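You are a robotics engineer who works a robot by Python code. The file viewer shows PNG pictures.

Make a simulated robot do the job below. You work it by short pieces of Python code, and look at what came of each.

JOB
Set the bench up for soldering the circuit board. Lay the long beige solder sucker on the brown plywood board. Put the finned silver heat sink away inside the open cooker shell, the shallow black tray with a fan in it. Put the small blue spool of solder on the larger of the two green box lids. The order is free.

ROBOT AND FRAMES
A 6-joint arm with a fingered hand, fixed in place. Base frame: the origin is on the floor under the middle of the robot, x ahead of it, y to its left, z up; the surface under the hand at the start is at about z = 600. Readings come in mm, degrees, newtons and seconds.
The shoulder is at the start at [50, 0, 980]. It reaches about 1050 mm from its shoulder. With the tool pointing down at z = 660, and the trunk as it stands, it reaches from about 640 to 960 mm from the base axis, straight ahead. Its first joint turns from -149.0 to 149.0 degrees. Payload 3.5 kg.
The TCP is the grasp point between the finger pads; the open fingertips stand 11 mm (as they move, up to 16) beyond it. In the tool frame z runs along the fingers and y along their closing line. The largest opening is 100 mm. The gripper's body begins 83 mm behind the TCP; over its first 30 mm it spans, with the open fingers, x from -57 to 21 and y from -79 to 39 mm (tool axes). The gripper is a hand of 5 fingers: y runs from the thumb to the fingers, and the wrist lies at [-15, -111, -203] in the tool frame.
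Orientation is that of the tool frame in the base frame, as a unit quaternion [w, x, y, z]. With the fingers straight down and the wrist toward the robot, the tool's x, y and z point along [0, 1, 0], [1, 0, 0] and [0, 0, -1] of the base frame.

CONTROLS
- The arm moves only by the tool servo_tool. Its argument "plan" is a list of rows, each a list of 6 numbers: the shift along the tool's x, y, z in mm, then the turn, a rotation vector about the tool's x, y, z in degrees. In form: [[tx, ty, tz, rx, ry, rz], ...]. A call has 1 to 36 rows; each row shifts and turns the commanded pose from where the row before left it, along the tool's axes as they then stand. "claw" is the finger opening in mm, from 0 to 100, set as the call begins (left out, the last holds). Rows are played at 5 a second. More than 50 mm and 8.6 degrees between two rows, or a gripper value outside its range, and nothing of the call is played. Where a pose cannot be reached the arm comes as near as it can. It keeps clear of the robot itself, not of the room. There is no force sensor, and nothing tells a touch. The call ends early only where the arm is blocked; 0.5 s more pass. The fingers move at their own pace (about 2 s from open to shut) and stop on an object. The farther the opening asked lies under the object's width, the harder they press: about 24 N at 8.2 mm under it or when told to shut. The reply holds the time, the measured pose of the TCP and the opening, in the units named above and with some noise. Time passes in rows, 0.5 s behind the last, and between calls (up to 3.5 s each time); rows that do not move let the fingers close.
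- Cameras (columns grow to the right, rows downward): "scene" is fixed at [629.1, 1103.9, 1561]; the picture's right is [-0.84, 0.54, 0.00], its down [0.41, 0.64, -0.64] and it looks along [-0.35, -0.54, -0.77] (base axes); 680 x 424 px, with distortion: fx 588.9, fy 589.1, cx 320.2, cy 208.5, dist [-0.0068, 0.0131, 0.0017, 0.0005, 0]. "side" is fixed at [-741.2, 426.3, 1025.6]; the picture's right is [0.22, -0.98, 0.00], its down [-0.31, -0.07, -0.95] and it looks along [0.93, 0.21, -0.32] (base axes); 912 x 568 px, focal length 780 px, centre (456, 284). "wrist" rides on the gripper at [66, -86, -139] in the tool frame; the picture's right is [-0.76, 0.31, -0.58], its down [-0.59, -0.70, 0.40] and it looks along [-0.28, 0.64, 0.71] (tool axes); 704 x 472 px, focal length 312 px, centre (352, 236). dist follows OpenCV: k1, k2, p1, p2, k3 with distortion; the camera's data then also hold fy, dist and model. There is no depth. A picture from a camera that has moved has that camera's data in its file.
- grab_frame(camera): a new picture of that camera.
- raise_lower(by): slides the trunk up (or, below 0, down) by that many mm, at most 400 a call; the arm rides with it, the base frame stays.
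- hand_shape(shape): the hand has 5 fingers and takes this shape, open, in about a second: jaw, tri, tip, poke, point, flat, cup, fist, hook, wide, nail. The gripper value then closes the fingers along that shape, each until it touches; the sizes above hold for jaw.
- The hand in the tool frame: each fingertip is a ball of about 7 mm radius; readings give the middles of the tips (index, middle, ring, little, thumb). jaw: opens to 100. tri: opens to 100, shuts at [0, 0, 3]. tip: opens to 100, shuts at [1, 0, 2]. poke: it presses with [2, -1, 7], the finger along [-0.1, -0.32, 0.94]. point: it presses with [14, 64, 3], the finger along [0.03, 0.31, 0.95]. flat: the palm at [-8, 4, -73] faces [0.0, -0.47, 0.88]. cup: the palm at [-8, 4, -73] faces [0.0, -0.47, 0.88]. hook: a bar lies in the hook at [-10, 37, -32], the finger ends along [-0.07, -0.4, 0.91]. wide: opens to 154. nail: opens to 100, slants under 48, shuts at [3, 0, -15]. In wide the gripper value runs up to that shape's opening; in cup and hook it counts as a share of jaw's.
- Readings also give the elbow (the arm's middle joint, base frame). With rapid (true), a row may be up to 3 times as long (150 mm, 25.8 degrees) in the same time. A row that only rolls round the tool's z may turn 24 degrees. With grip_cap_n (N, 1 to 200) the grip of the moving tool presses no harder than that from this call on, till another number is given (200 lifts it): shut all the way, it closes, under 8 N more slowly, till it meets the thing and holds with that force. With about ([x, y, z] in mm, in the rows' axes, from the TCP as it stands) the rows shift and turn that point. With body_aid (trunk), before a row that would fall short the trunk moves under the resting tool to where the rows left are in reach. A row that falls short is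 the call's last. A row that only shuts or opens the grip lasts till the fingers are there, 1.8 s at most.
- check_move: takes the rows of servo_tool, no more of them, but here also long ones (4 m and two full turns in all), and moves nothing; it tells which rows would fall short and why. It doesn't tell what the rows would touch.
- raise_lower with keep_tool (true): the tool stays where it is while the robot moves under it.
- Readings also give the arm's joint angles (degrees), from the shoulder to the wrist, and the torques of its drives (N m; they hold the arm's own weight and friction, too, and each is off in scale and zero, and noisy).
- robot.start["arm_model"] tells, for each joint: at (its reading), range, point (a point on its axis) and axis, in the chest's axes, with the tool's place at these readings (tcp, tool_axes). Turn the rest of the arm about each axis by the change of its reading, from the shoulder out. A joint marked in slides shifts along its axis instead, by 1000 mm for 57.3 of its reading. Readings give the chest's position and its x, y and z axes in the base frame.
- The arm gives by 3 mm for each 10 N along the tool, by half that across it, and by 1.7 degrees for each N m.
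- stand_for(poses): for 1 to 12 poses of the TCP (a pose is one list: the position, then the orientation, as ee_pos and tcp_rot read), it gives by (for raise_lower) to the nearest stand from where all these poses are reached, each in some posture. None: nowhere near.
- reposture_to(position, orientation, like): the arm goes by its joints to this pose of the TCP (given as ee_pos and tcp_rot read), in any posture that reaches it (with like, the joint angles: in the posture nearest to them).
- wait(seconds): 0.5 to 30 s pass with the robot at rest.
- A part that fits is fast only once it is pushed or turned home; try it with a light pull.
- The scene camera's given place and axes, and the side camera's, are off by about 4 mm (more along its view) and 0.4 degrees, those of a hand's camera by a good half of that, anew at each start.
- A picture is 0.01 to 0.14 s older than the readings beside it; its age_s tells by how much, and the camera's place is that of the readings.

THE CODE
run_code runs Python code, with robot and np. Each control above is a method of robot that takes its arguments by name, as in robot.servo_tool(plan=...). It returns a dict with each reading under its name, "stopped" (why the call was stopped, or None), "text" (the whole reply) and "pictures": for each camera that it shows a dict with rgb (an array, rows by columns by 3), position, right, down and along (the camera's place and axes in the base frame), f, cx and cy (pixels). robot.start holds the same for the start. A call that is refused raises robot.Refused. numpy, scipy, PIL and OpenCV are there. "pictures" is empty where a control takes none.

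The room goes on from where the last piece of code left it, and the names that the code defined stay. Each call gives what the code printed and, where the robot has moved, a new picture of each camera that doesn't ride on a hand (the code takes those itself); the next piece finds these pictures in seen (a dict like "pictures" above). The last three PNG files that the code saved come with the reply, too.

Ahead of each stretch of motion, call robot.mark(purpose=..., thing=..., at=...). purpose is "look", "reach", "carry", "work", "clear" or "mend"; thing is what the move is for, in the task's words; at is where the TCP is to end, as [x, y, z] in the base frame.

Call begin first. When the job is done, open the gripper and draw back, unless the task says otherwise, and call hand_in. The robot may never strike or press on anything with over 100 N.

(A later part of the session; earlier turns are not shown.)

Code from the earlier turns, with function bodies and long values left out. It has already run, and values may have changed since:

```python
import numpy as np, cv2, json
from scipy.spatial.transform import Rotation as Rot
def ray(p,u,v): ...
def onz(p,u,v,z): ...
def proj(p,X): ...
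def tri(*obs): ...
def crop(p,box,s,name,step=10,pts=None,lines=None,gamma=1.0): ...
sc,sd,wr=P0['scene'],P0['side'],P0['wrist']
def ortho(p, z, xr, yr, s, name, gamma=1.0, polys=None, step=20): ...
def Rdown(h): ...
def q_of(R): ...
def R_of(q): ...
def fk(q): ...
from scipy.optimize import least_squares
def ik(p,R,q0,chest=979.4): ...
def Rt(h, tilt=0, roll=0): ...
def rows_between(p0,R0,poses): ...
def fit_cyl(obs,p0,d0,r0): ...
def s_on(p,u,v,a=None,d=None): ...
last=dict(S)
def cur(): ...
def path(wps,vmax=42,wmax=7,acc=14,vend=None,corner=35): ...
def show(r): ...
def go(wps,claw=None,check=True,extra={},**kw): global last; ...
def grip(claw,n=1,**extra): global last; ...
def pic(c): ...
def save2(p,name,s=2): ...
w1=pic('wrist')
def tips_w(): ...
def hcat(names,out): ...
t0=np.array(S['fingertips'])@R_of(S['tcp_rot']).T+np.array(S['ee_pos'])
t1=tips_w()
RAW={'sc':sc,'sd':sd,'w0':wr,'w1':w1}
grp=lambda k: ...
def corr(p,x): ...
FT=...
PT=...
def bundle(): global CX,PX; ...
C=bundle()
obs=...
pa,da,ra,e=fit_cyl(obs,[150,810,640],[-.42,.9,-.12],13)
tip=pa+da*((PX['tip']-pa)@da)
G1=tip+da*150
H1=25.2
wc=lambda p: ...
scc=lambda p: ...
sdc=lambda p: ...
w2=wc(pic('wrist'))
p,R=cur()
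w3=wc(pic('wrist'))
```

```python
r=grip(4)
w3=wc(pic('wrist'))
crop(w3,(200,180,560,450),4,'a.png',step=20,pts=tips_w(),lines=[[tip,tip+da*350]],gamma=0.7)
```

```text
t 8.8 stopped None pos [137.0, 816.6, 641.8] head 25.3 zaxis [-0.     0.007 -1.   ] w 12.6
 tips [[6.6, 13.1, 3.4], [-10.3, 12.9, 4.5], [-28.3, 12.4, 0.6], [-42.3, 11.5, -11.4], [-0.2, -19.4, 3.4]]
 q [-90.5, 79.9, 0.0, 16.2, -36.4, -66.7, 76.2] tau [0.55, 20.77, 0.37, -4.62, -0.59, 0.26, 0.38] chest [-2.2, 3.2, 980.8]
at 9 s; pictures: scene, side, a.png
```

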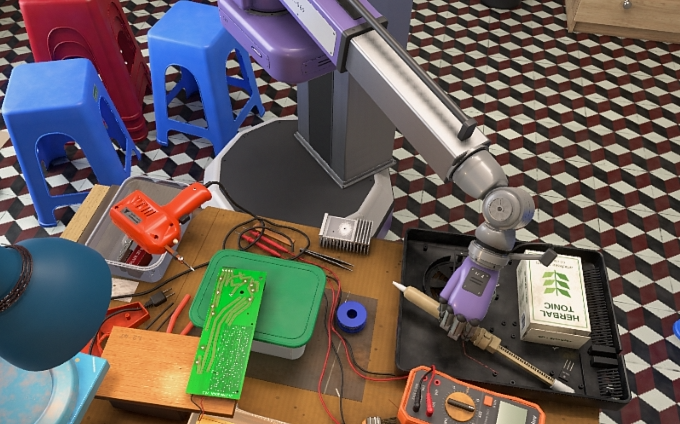

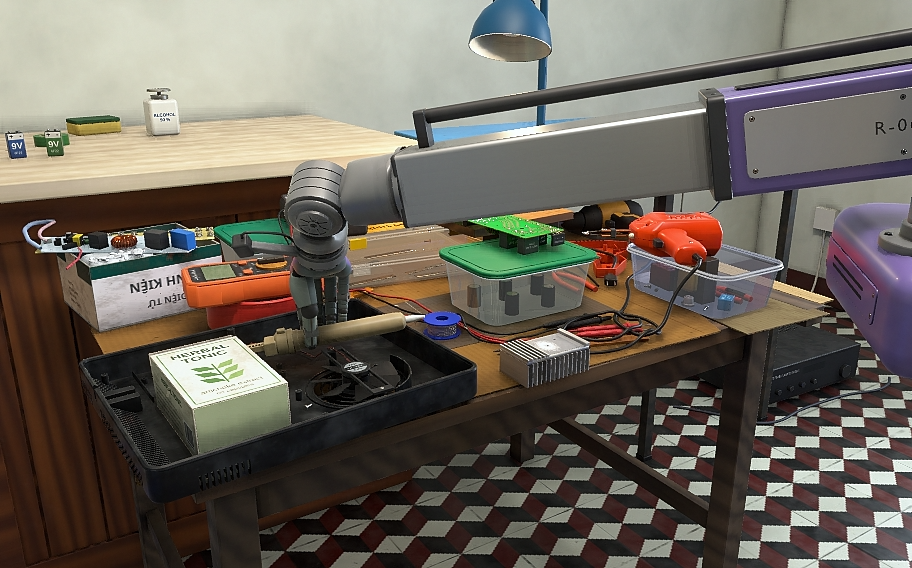

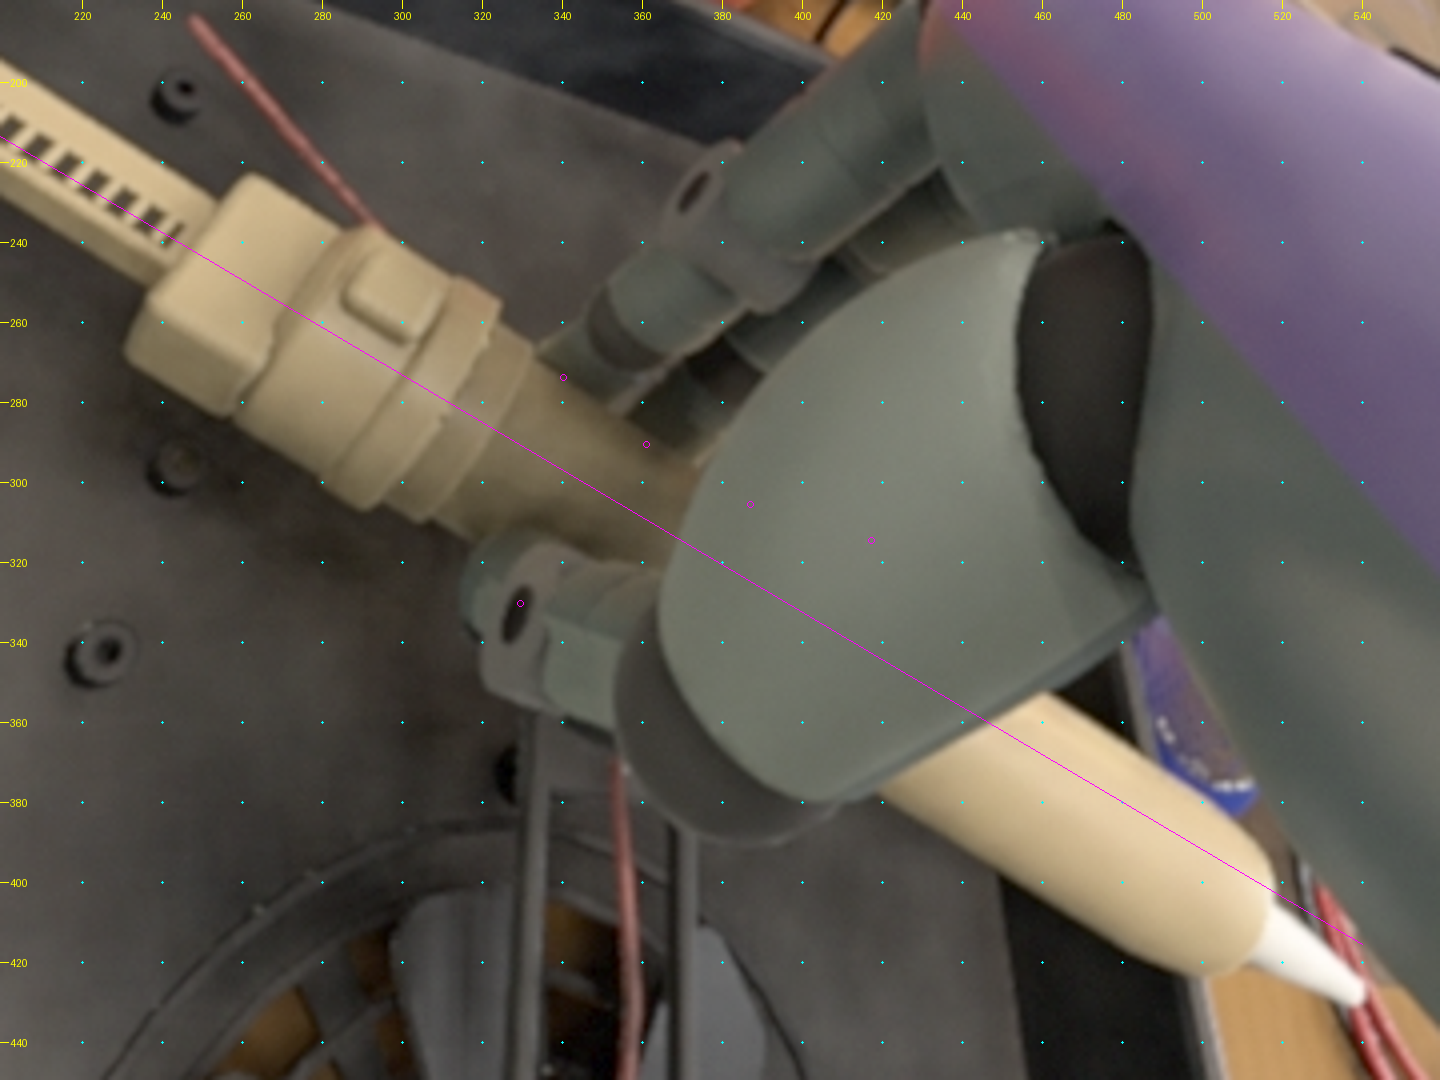

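```python
print('counter corner',tri((C['sd'],443,148),(C['w1'],586,125)))
PL=np.array([607,626,722.])
robot.mark(purpose='carry',thing='solder sucker',at=PL.tolist())
p,R=cur()
r=go([(p+[0,0,50],Rt(H1)),(p+[12,-12,125],Rt(H1-2,4))],acc=9,vmax=35)
w4=wc(pic('wrist'));save2(w4,'a.png')
```

```text
counter corner (array([753.4, 788.2, 796.5]), [2.5, 2.5])
8 rows
t 10.7 stopped None pos [148.3, 803.7, 766.3] head 23.2 zaxis [-0.03   0.06  -0.998] w 13.7
 tips [[6.3, 13.3, 4.7], [-10.3, 12.9, 4.5], [-26.9, 11.8, 0.8], [-42.2, 10.2, -10.7], [1.8, -18.1, 3.3]]
 q [-89.3, 89.3, 0.0, 14.5, -33.4, -72.3, 72.9] tau [0.71, 20.79, 0.54, -0.35, -0.47, 0.25, 0.22] chest [-2.1, 3.2, 980.8]
at 11 s; pictures: scene, side, a.png
```

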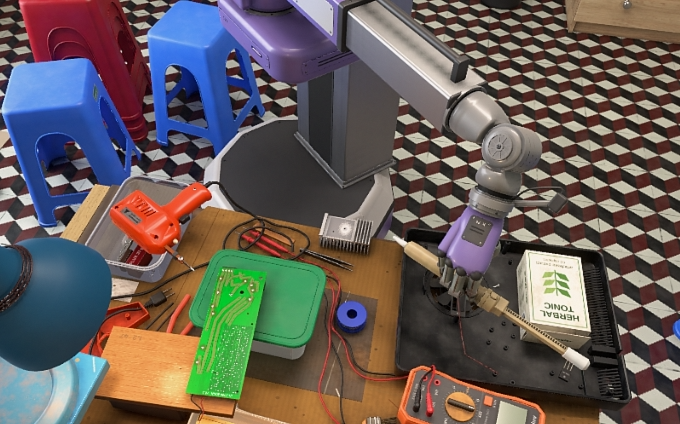

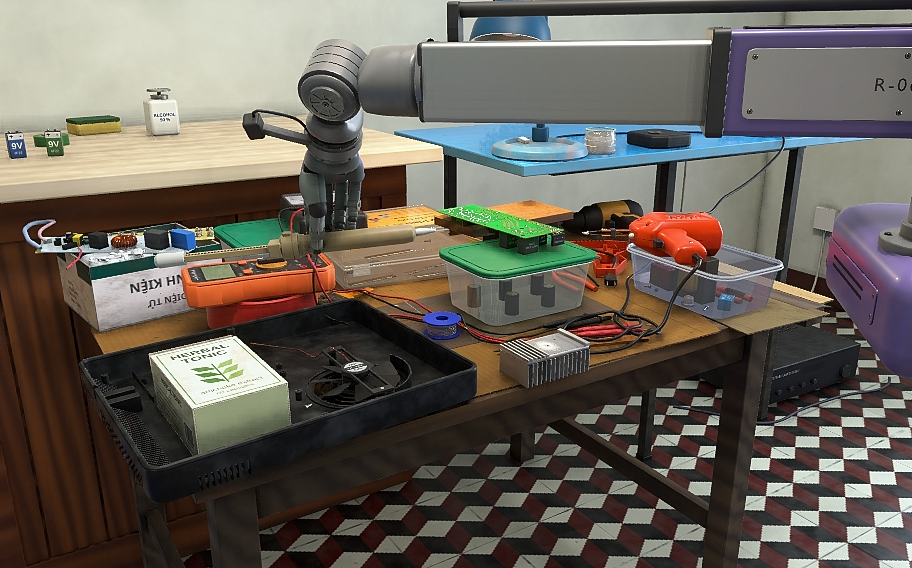

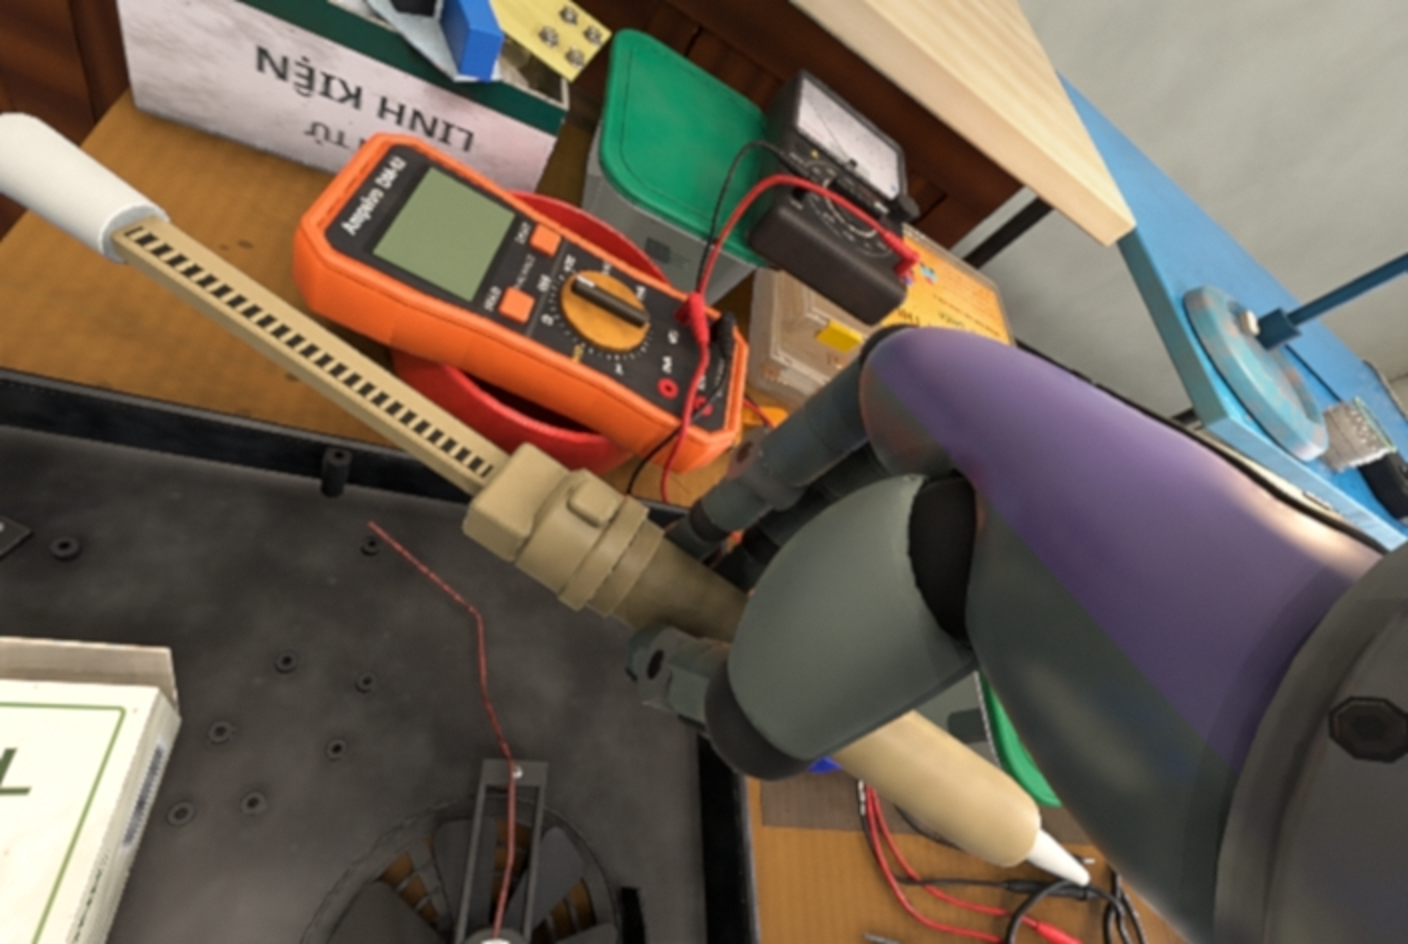

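```python
sc4,sd4=scc(seen['scene']),sdc(seen['side'])
crop(sc4,(380,220,600,380),6,'a.png')
crop(sd4,(140,205,450,285),5,'b.png')
print('counter edge',[onz(w4,u,v,796.5).round() for u,v in [(568,113),(500,66),(420,10)]],[onz(C['sd'],u,v,796.5).round() for u,v in [(443,148),(200,168),(0,186)]])
print('counter lower',[onz(w4,u,v,776).round() for u,v in [(553,122),(480,65),(400,3)]],[onz(C['sd'],u,v,776).round() for u,v in [(443,161),(200,184),(0,203)]])
ortho(w4,683,(300,650),(850,1200),2,'c1.png',step=50);ortho(C['sd'],683,(300,650),(850,1200),2,'c2.png',step=50);hcat(['c1.png','c2.png'],'c.png')
```

```text
counter edge [array([768., 782., 796.]), array([595., 905., 796.]), array([ 465., 1001.,  796.])] [array([737., 784., 796.]), array([ 438., 1131.,  796.]), array([ 235., 1344.,  796.])]
counter lower [array([740., 786., 776.]), array([602., 929., 776.]), array([ 492., 1040.,  776.])] [array([710., 777., 776.]), array([ 407., 1115.,  776.]), array([ 214., 1329.,  776.])]
at 11 s; pictures: a.png, b.png, c.png
```

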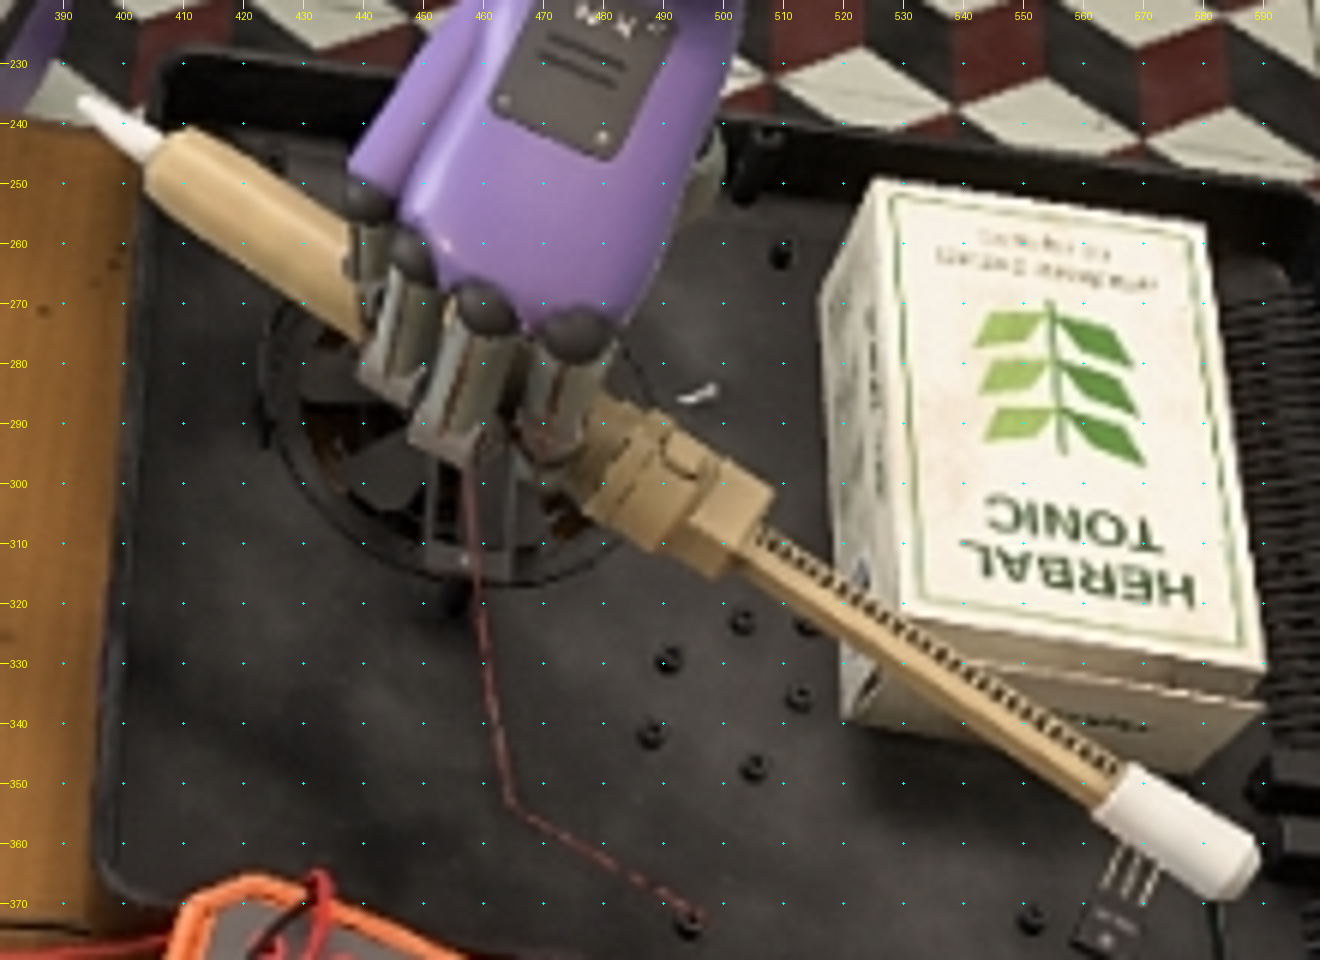

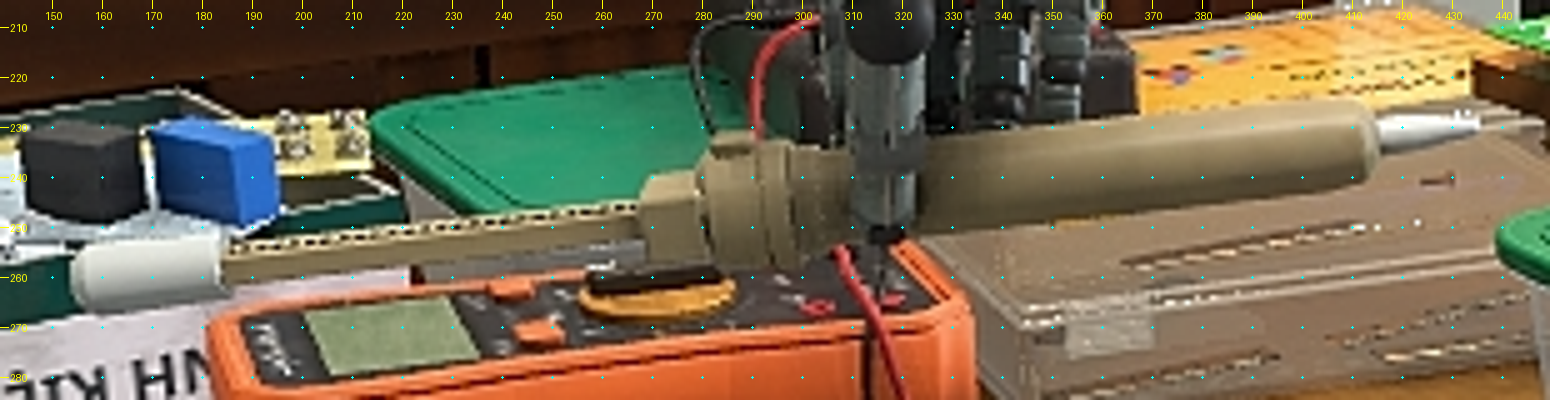

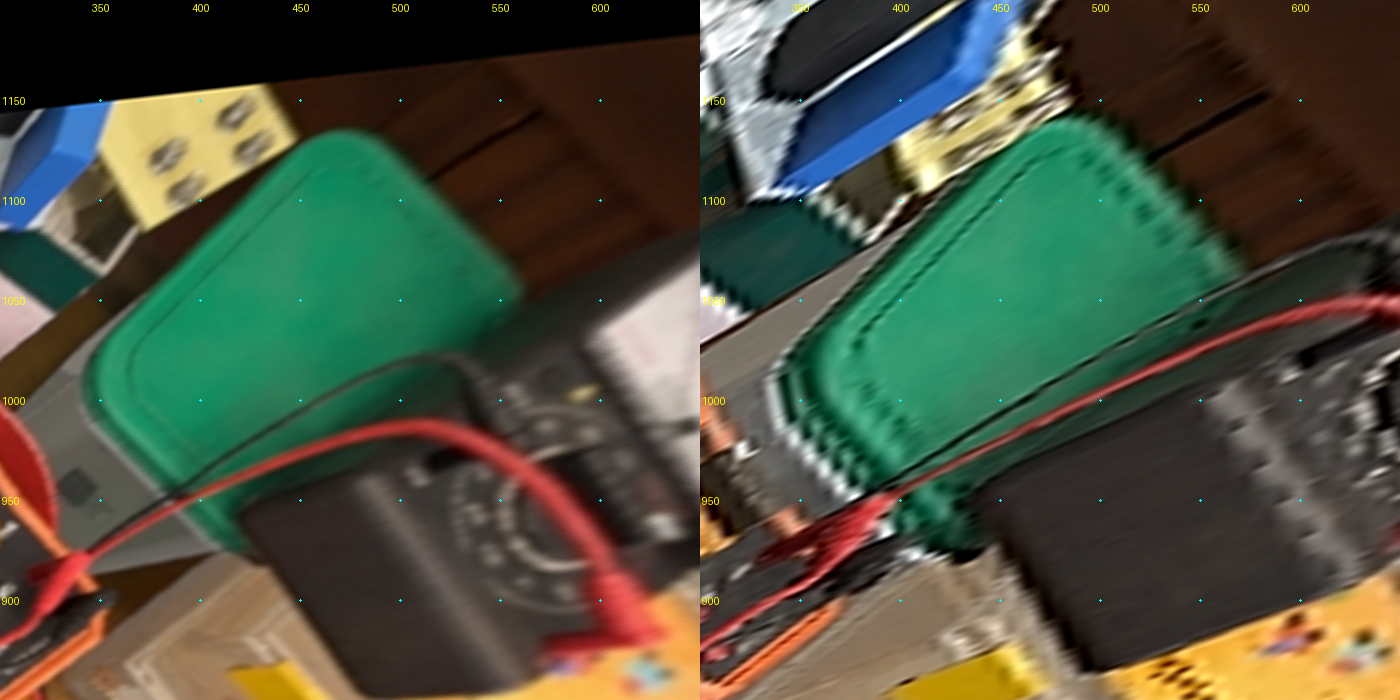

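```python
def inhand(A,B):
    p,R=cur(); a=R.T@(A-p); d=R.T@(B-A); L=np.linalg.norm(d); d/=L; print('tip in tool',a.round(1),'dir',d.round(3),'L',L.round(1),'axis at x=0',(a-d*a[0]/d[0]).round(1),'s',-a[0]/d[0]); return a,d
A,e1=tri((sc4,393,236),(sd4,435.5,229),(w4,544,441));B,e2=tri((sc4,587.3,365),(sd4,154,260.5));print(A,e1,B,e2)
ta,td=inhand(A,B)
print('analog meter',tri((w4,402,35.5),(C['sd'],281,195)),tri((w4,458,128),(C['sd'],358,201)),tri((w4,390,88),(C['sd'],305,205)))
print('plug on multimeter',tri((w4,348,147),(C['sd'],293,246.5),(C['sc'],429,409)))
print('plastic box corner',tri((w4,500,143),(C['sd'],421,204)))
def R_for(head,slope):
    # tool orientation that gives the sucker this heading and slope (knob end up positive), tool y level
    def res(x):
        d=Rt(x[0],x[1])@td; return [np.degrees(np.arctan2(d[1],d[0]))-head,np.degrees(np.arcsin(d[2]))-slope]
    x=least_squares(res,[head-90,7]).x; print('hand',x.round(1)); return Rt(*x)
RP=R_for(62,1.0)
Pax=ta-td*ta[0]/td[0]
PL=np.array([607,626,705+14.5])-RP@Pax; print(PL,ik(PL,RP,last['joint angles']))
wps=[([300,720,800],Rt(5,7)),([530,610,775],R_for(66,1)),(PL+[-8,-4,32],RP)]
for p,R in path(wps,vmax=38,acc=10):
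    k=p+R@(ta+td*350); t=p+R@ta; print(p.round(),'knob',k.round(),'counter gap',round(1080-(.74*k[0]+.67*k[1])),'tip',t.round())
```

```text
[194.2 661.6 778.8] [0.8, 0.5, 1.1] [ 81.  992.  748.3] [0.8, 0.8]
tip in tool [-147.5  -13.8  -22.4] dir [0.985 0.075 0.153] L 350.6 axis at x=0 [ 0.  -2.6  0.5] s 149.71209471770308
analog meter (array([ 546. , 1037.3,  733. ]), [2.1, 2.1]) (array([469.9, 865.3, 745.2]), [0.5, 0.5]) (array([389.4, 934.2, 749.7]), [9.4, 9.4])
plug on multimeter (array([306.2, 909.7, 710.1]), [0.8, 1.5, 1.9])
plastic box corner (array([686.2, 814.6, 698.9]), [3.6, 3.6])
hand [-23.7   9.8]
[609.37856856 624.85543303 720.02732476] (array([-54.9,  85.2,   0. ,  16.4, -36.4, -71.6,  89.5]), np.True_)
hand [-19.7   9.8]
[153. 801. 767.] knob [ 87. 990. 750.] counter gap 352 tip [197. 659. 780.]
[165. 795. 770.] knob [104. 985. 753.] counter gap 343 tip [206. 651. 782.]
[185. 784. 774.] knob [132. 976. 759.] counter gap 328 tip [220. 638. 785.]
[212. 768. 780.] knob [171. 964. 767.] counter gap 308 tip [239. 621. 790.]
[243. 751. 787.] knob [214. 949. 776.] counter gap 285 tip [260. 603. 795.]
[274. 734. 794.] knob [258. 934. 785.] counter gap 263 tip [281. 585. 800.]
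[305. 718. 798.] knob [302. 918. 791.] counter gap 241 tip [303. 568. 802.]
[337. 702. 796.] knob [346. 902. 791.] counter gap 219 tip [326. 553. 799.]
[370. 687. 792.] knob [391. 886. 788.] counter gap 197 tip [349. 538. 794.]
[402. 671. 789.] knob [435. 869. 786.] counter gap 176 tip [373. 524. 790.]
[434. 656. 785.] knob [479. 851. 784.] counter gap 155 tip [396. 511. 785.]
[467. 640. 782.] knob [523. 832. 782.] counter gap 135 tip [420. 498. 781.]
[499. 625. 778.] knob [567. 813. 780.] counter gap 116 tip [444. 486. 776.]
[532. 615. 773.] knob [611. 799. 776.] counter gap 93 tip [468. 479. 770.]
[562. 615. 765.] knob [646. 796. 768.] counter gap 68 tip [494. 481. 762.]
[583. 618. 758.] knob [672. 798. 761.] counter gap 49 tip [513. 486. 755.]
[597. 620. 754.] knob [687. 799. 757.] counter gap 36 tip [524. 489. 750.]
[601. 621. 752.] knob [693. 799. 755.] counter gap 32 tip [529. 490. 749.]
at 11 s; pictures: none, as the robot has not moved
```

```python
robot.mark(purpose='carry',thing='solder sucker',at=PL.tolist())
r=go(wps,vmax=38,acc=10)
w5=wc(pic('wrist'));sc5=scc(pic('scene'));sd5=sdc(pic('side'))
p,R=cur();ax=[p+R@ta,p+R@(ta+td*350)]
crop(w5,(0,0,704,472),2,'a.png',step=20,lines=[ax,[PX['b1'],PX['b2'],PX['b3']]])
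crop(sc5,(60,220,280,424),6,'b.png',lines=[ax],pts=tips_w())
crop(sd5,(380,90,640,260),6,'c.png',lines=[ax],pts=tips_w())
```

```text
18 rows
t 15.4 stopped None pos [600.3, 618.6, 751.0] head -23.8 zaxis [ 0.071  0.158 -0.985] w 12.3
 tips [[5.3, 12.4, 3.6], [-10.3, 12.9, 4.5], [-26.9, 11.8, 0.8], [-42.2, 10.2, -10.7], [0.3, -18.4, 2.7]]
 q [-55.2, 87.7, 0.0, 15.5, -36.1, -73.5, 88.5] tau [-0.07, 21.38, 0.23, -1.26, -0.63, 0.2, 0.28] chest [0.4, 2.1, 979.5]
at 15 s; pictures: scene, side, a.png, b.png, c.png
```

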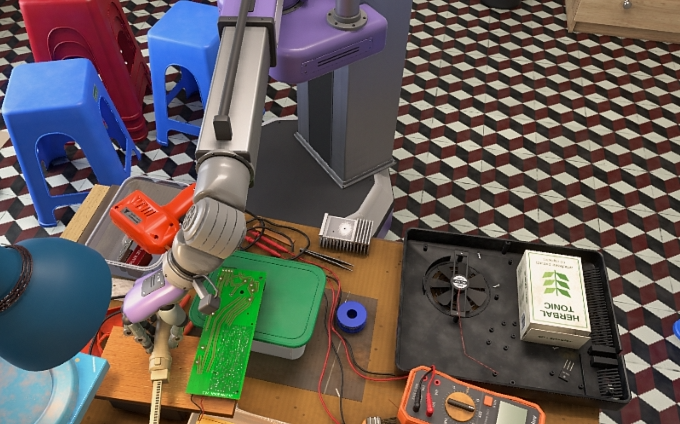

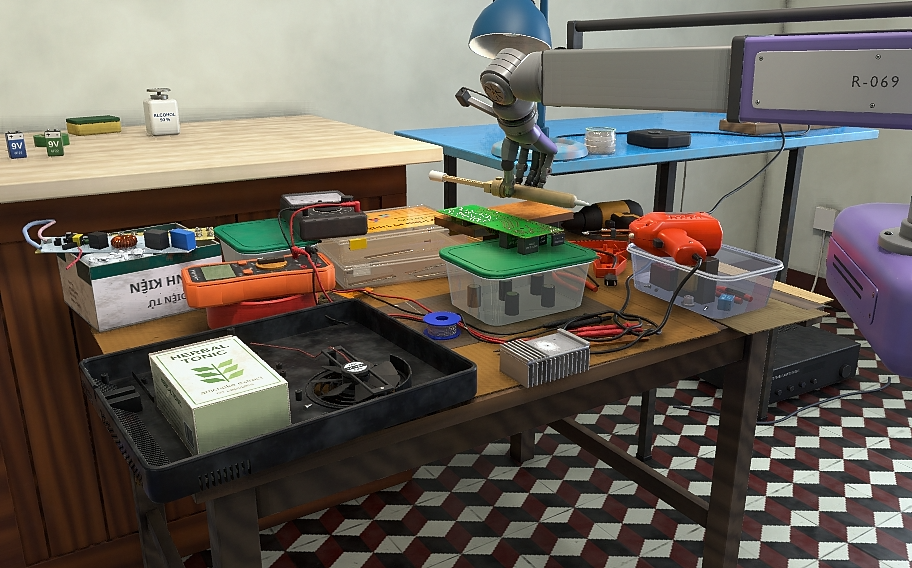

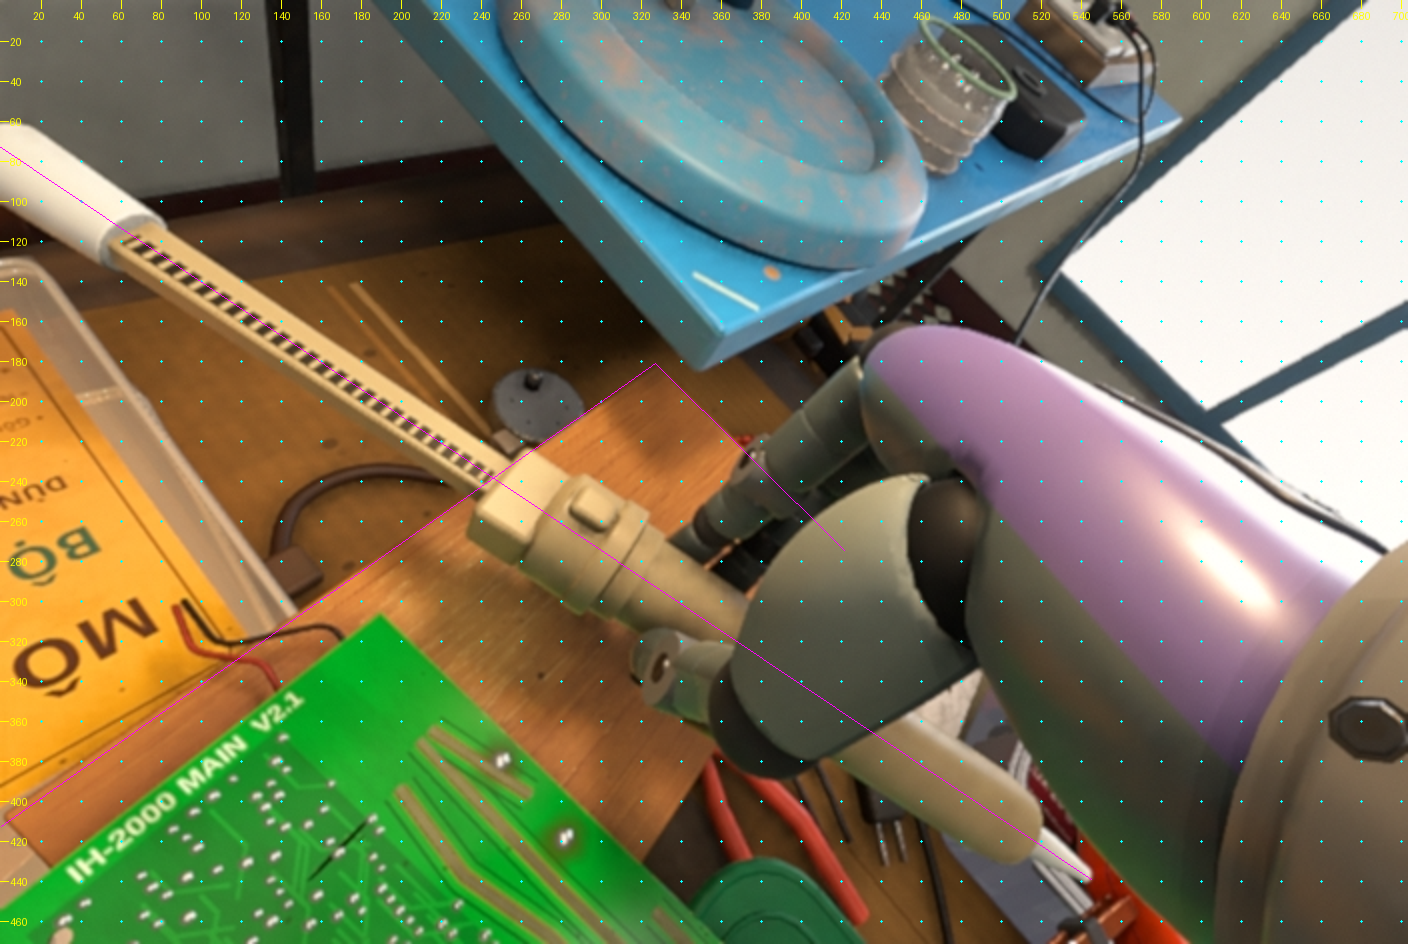

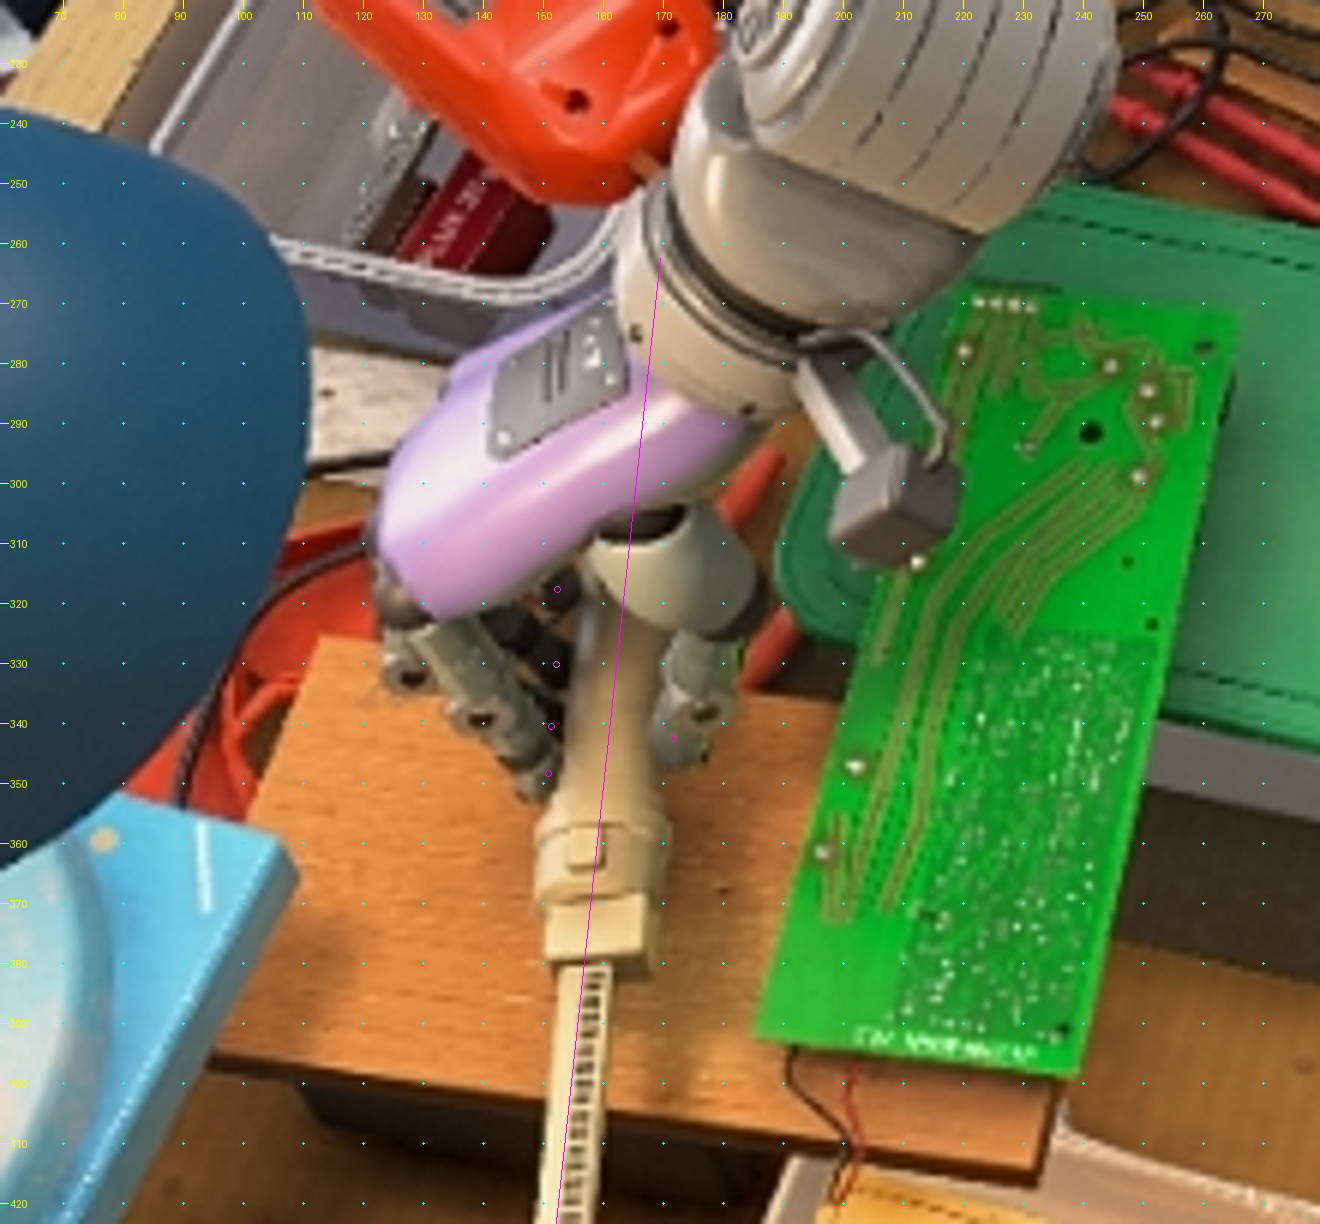

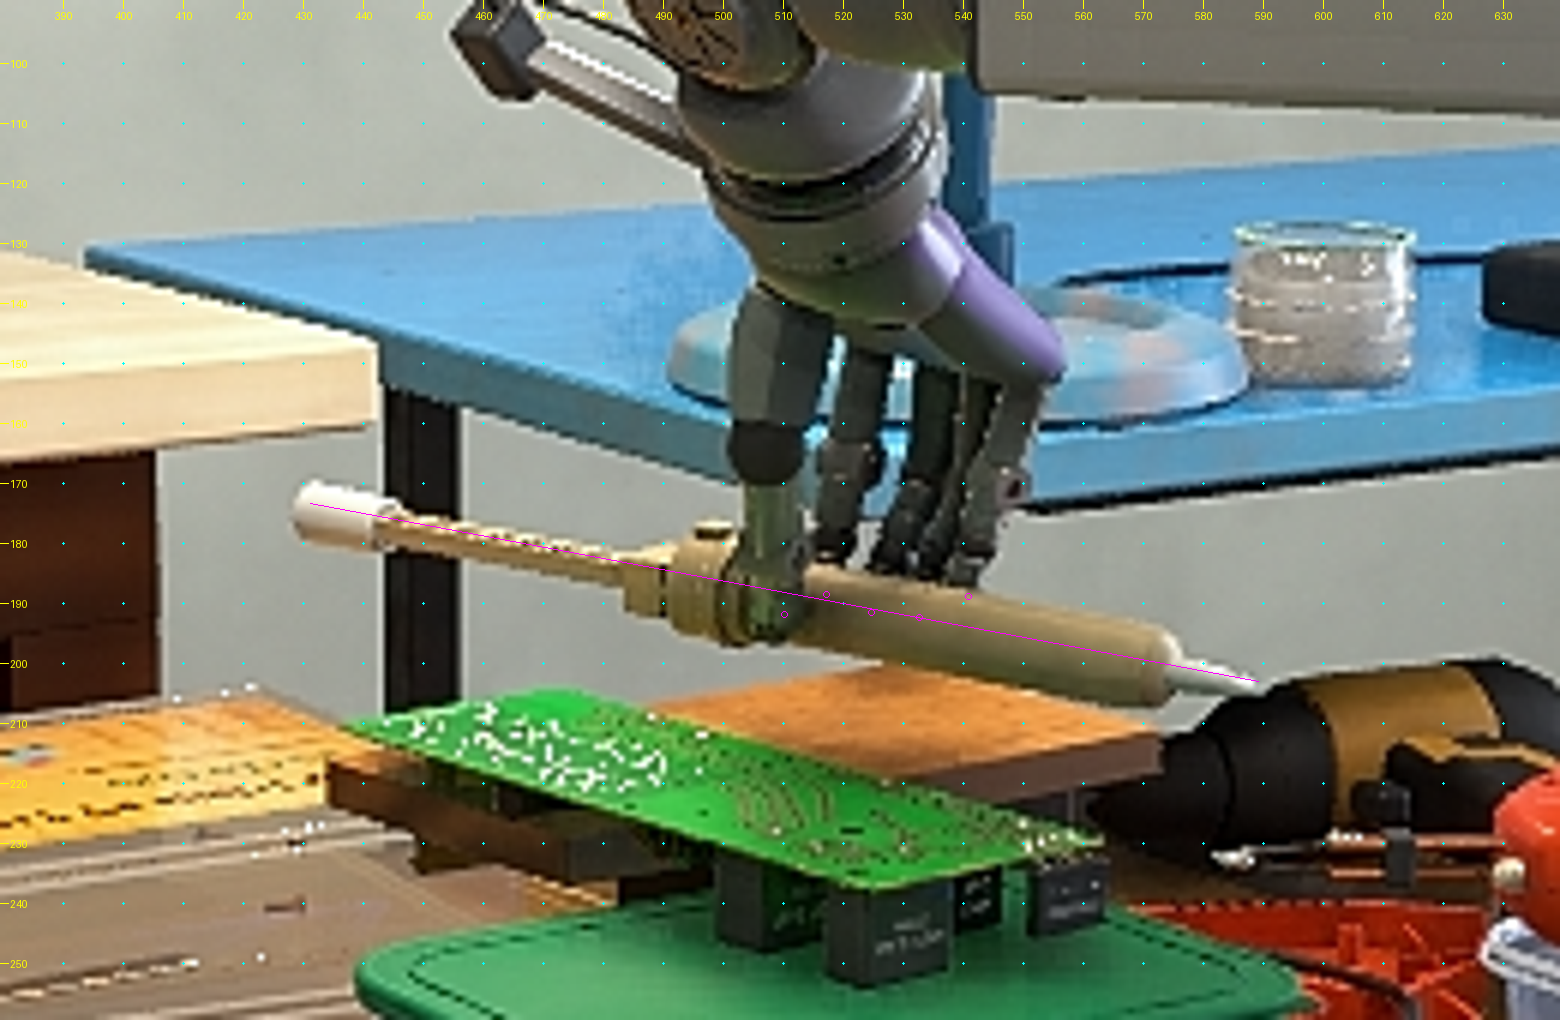

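```python
print('gun tip',tri((C['sc'],193,269.5),(C['sd'],582,232.3),(C['w0'],251,398)),'gun mid',tri((C['sc'],180,258),(C['sd'],612,232)))
bl=tri((C['sc'],106,359),(C['sd'],524,167.5),(w5,360.5,166));print('blue',bl)
print('in tool at place',RP.T@(bl[0]-PL), RP.T@(bl[0]-[0,0,20]-PL))
p,R=cur()
print('index PIP',R.T@(tri((sc5,139.5,339),(w5,372.5,229))[0]-p))
print('pcb corner',tri((C['sc'],185.3,392.5),(C['sd'],473,203.7),(w5,189.5,306)),'b2',tri((C['sd'],531,199.7),(C['w0'],269,163.5),(w5,326.5,181.5)))
print('knot',tri((C['sc'],180,368),(C['w0'],161.7,216.7),(w5,270,336.7)))
print('tip at place',PL+RP@ta)
```

```text
gun tip (array([493.8, 493.9, 707.1]), [0.9, 1.2, 0.3]) gun mid (array([503. , 451. , 704.7]), [4.1, 4.1])
blue (array([676.2, 616.8, 776.7]), [1.3, 1.4, 2.0])
in tool at place [ 28.89464114  64.42006512 -52.5065781 ] [ 25.47617633  64.42006512 -32.80089114]
index PIP [ 18.21572325  19.41084652 -36.68100958]
pcb corner (array([598.9, 696. , 720.8]), [0.9, 0.2, 0.8]) b2 (array([728.7, 609. , 704.2]), [0.4, 0.1, 0.3])
knot (array([589. , 649.5, 707.4]), [0.6, 0.3, 0.6])
tip at place [536.72513376 493.83219921 716.88716367]
at 15 s; pictures: none, as the robot has not moved
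```

```python
PL[2]=721.0
robot.mark(purpose='carry',thing='solder sucker',at=PL.tolist())
r=go([(PL+[0,0,12],RP),(PL,RP)],vmax=15,acc=8,vend=3)
w6=wc(pic('wrist'));sc6=scc(pic('scene'));sd6=sdc(pic('side'))
p,R=cur();ax=[p+R@ta,p+R@(ta+td*350)];print(np.round(ax,1))
crop(w6,(0,0,704,472),2,'a.png',step=20,lines=[ax,[PX['b1'],PX['b2'],PX['b3']]])
crop(sc6,(60,220,280,424),6,'b.png',lines=[ax],pts=tips_w())
crop(sd6,(410,160,610,250),8,'c.png',lines=[ax],pts=tips_w())
```

```text
6 rows
t 16.8 stopped None pos [610.7, 627.4, 721.2] head -23.8 zaxis [ 0.071  0.158 -0.985] w 12.3
 tips [[5.3, 12.4, 3.6], [-10.3, 12.9, 4.5], [-26.9, 11.8, 0.8], [-42.2, 10.2, -10.7], [0.3, -18.4, 2.7]]
 q [-55.0, 85.5, 0.0, 16.3, -36.4, -71.6, 89.7] tau [-0.59, 20.92, 0.44, -1.96, -0.53, 0.09, 0.21] chest [0.4, 2.1, 979.5]
[[537.9 496.5 717.7]
 [702.5 805.3 724.6]]
at 17 s; pictures: scene, side, a.png, b.png, c.png
```

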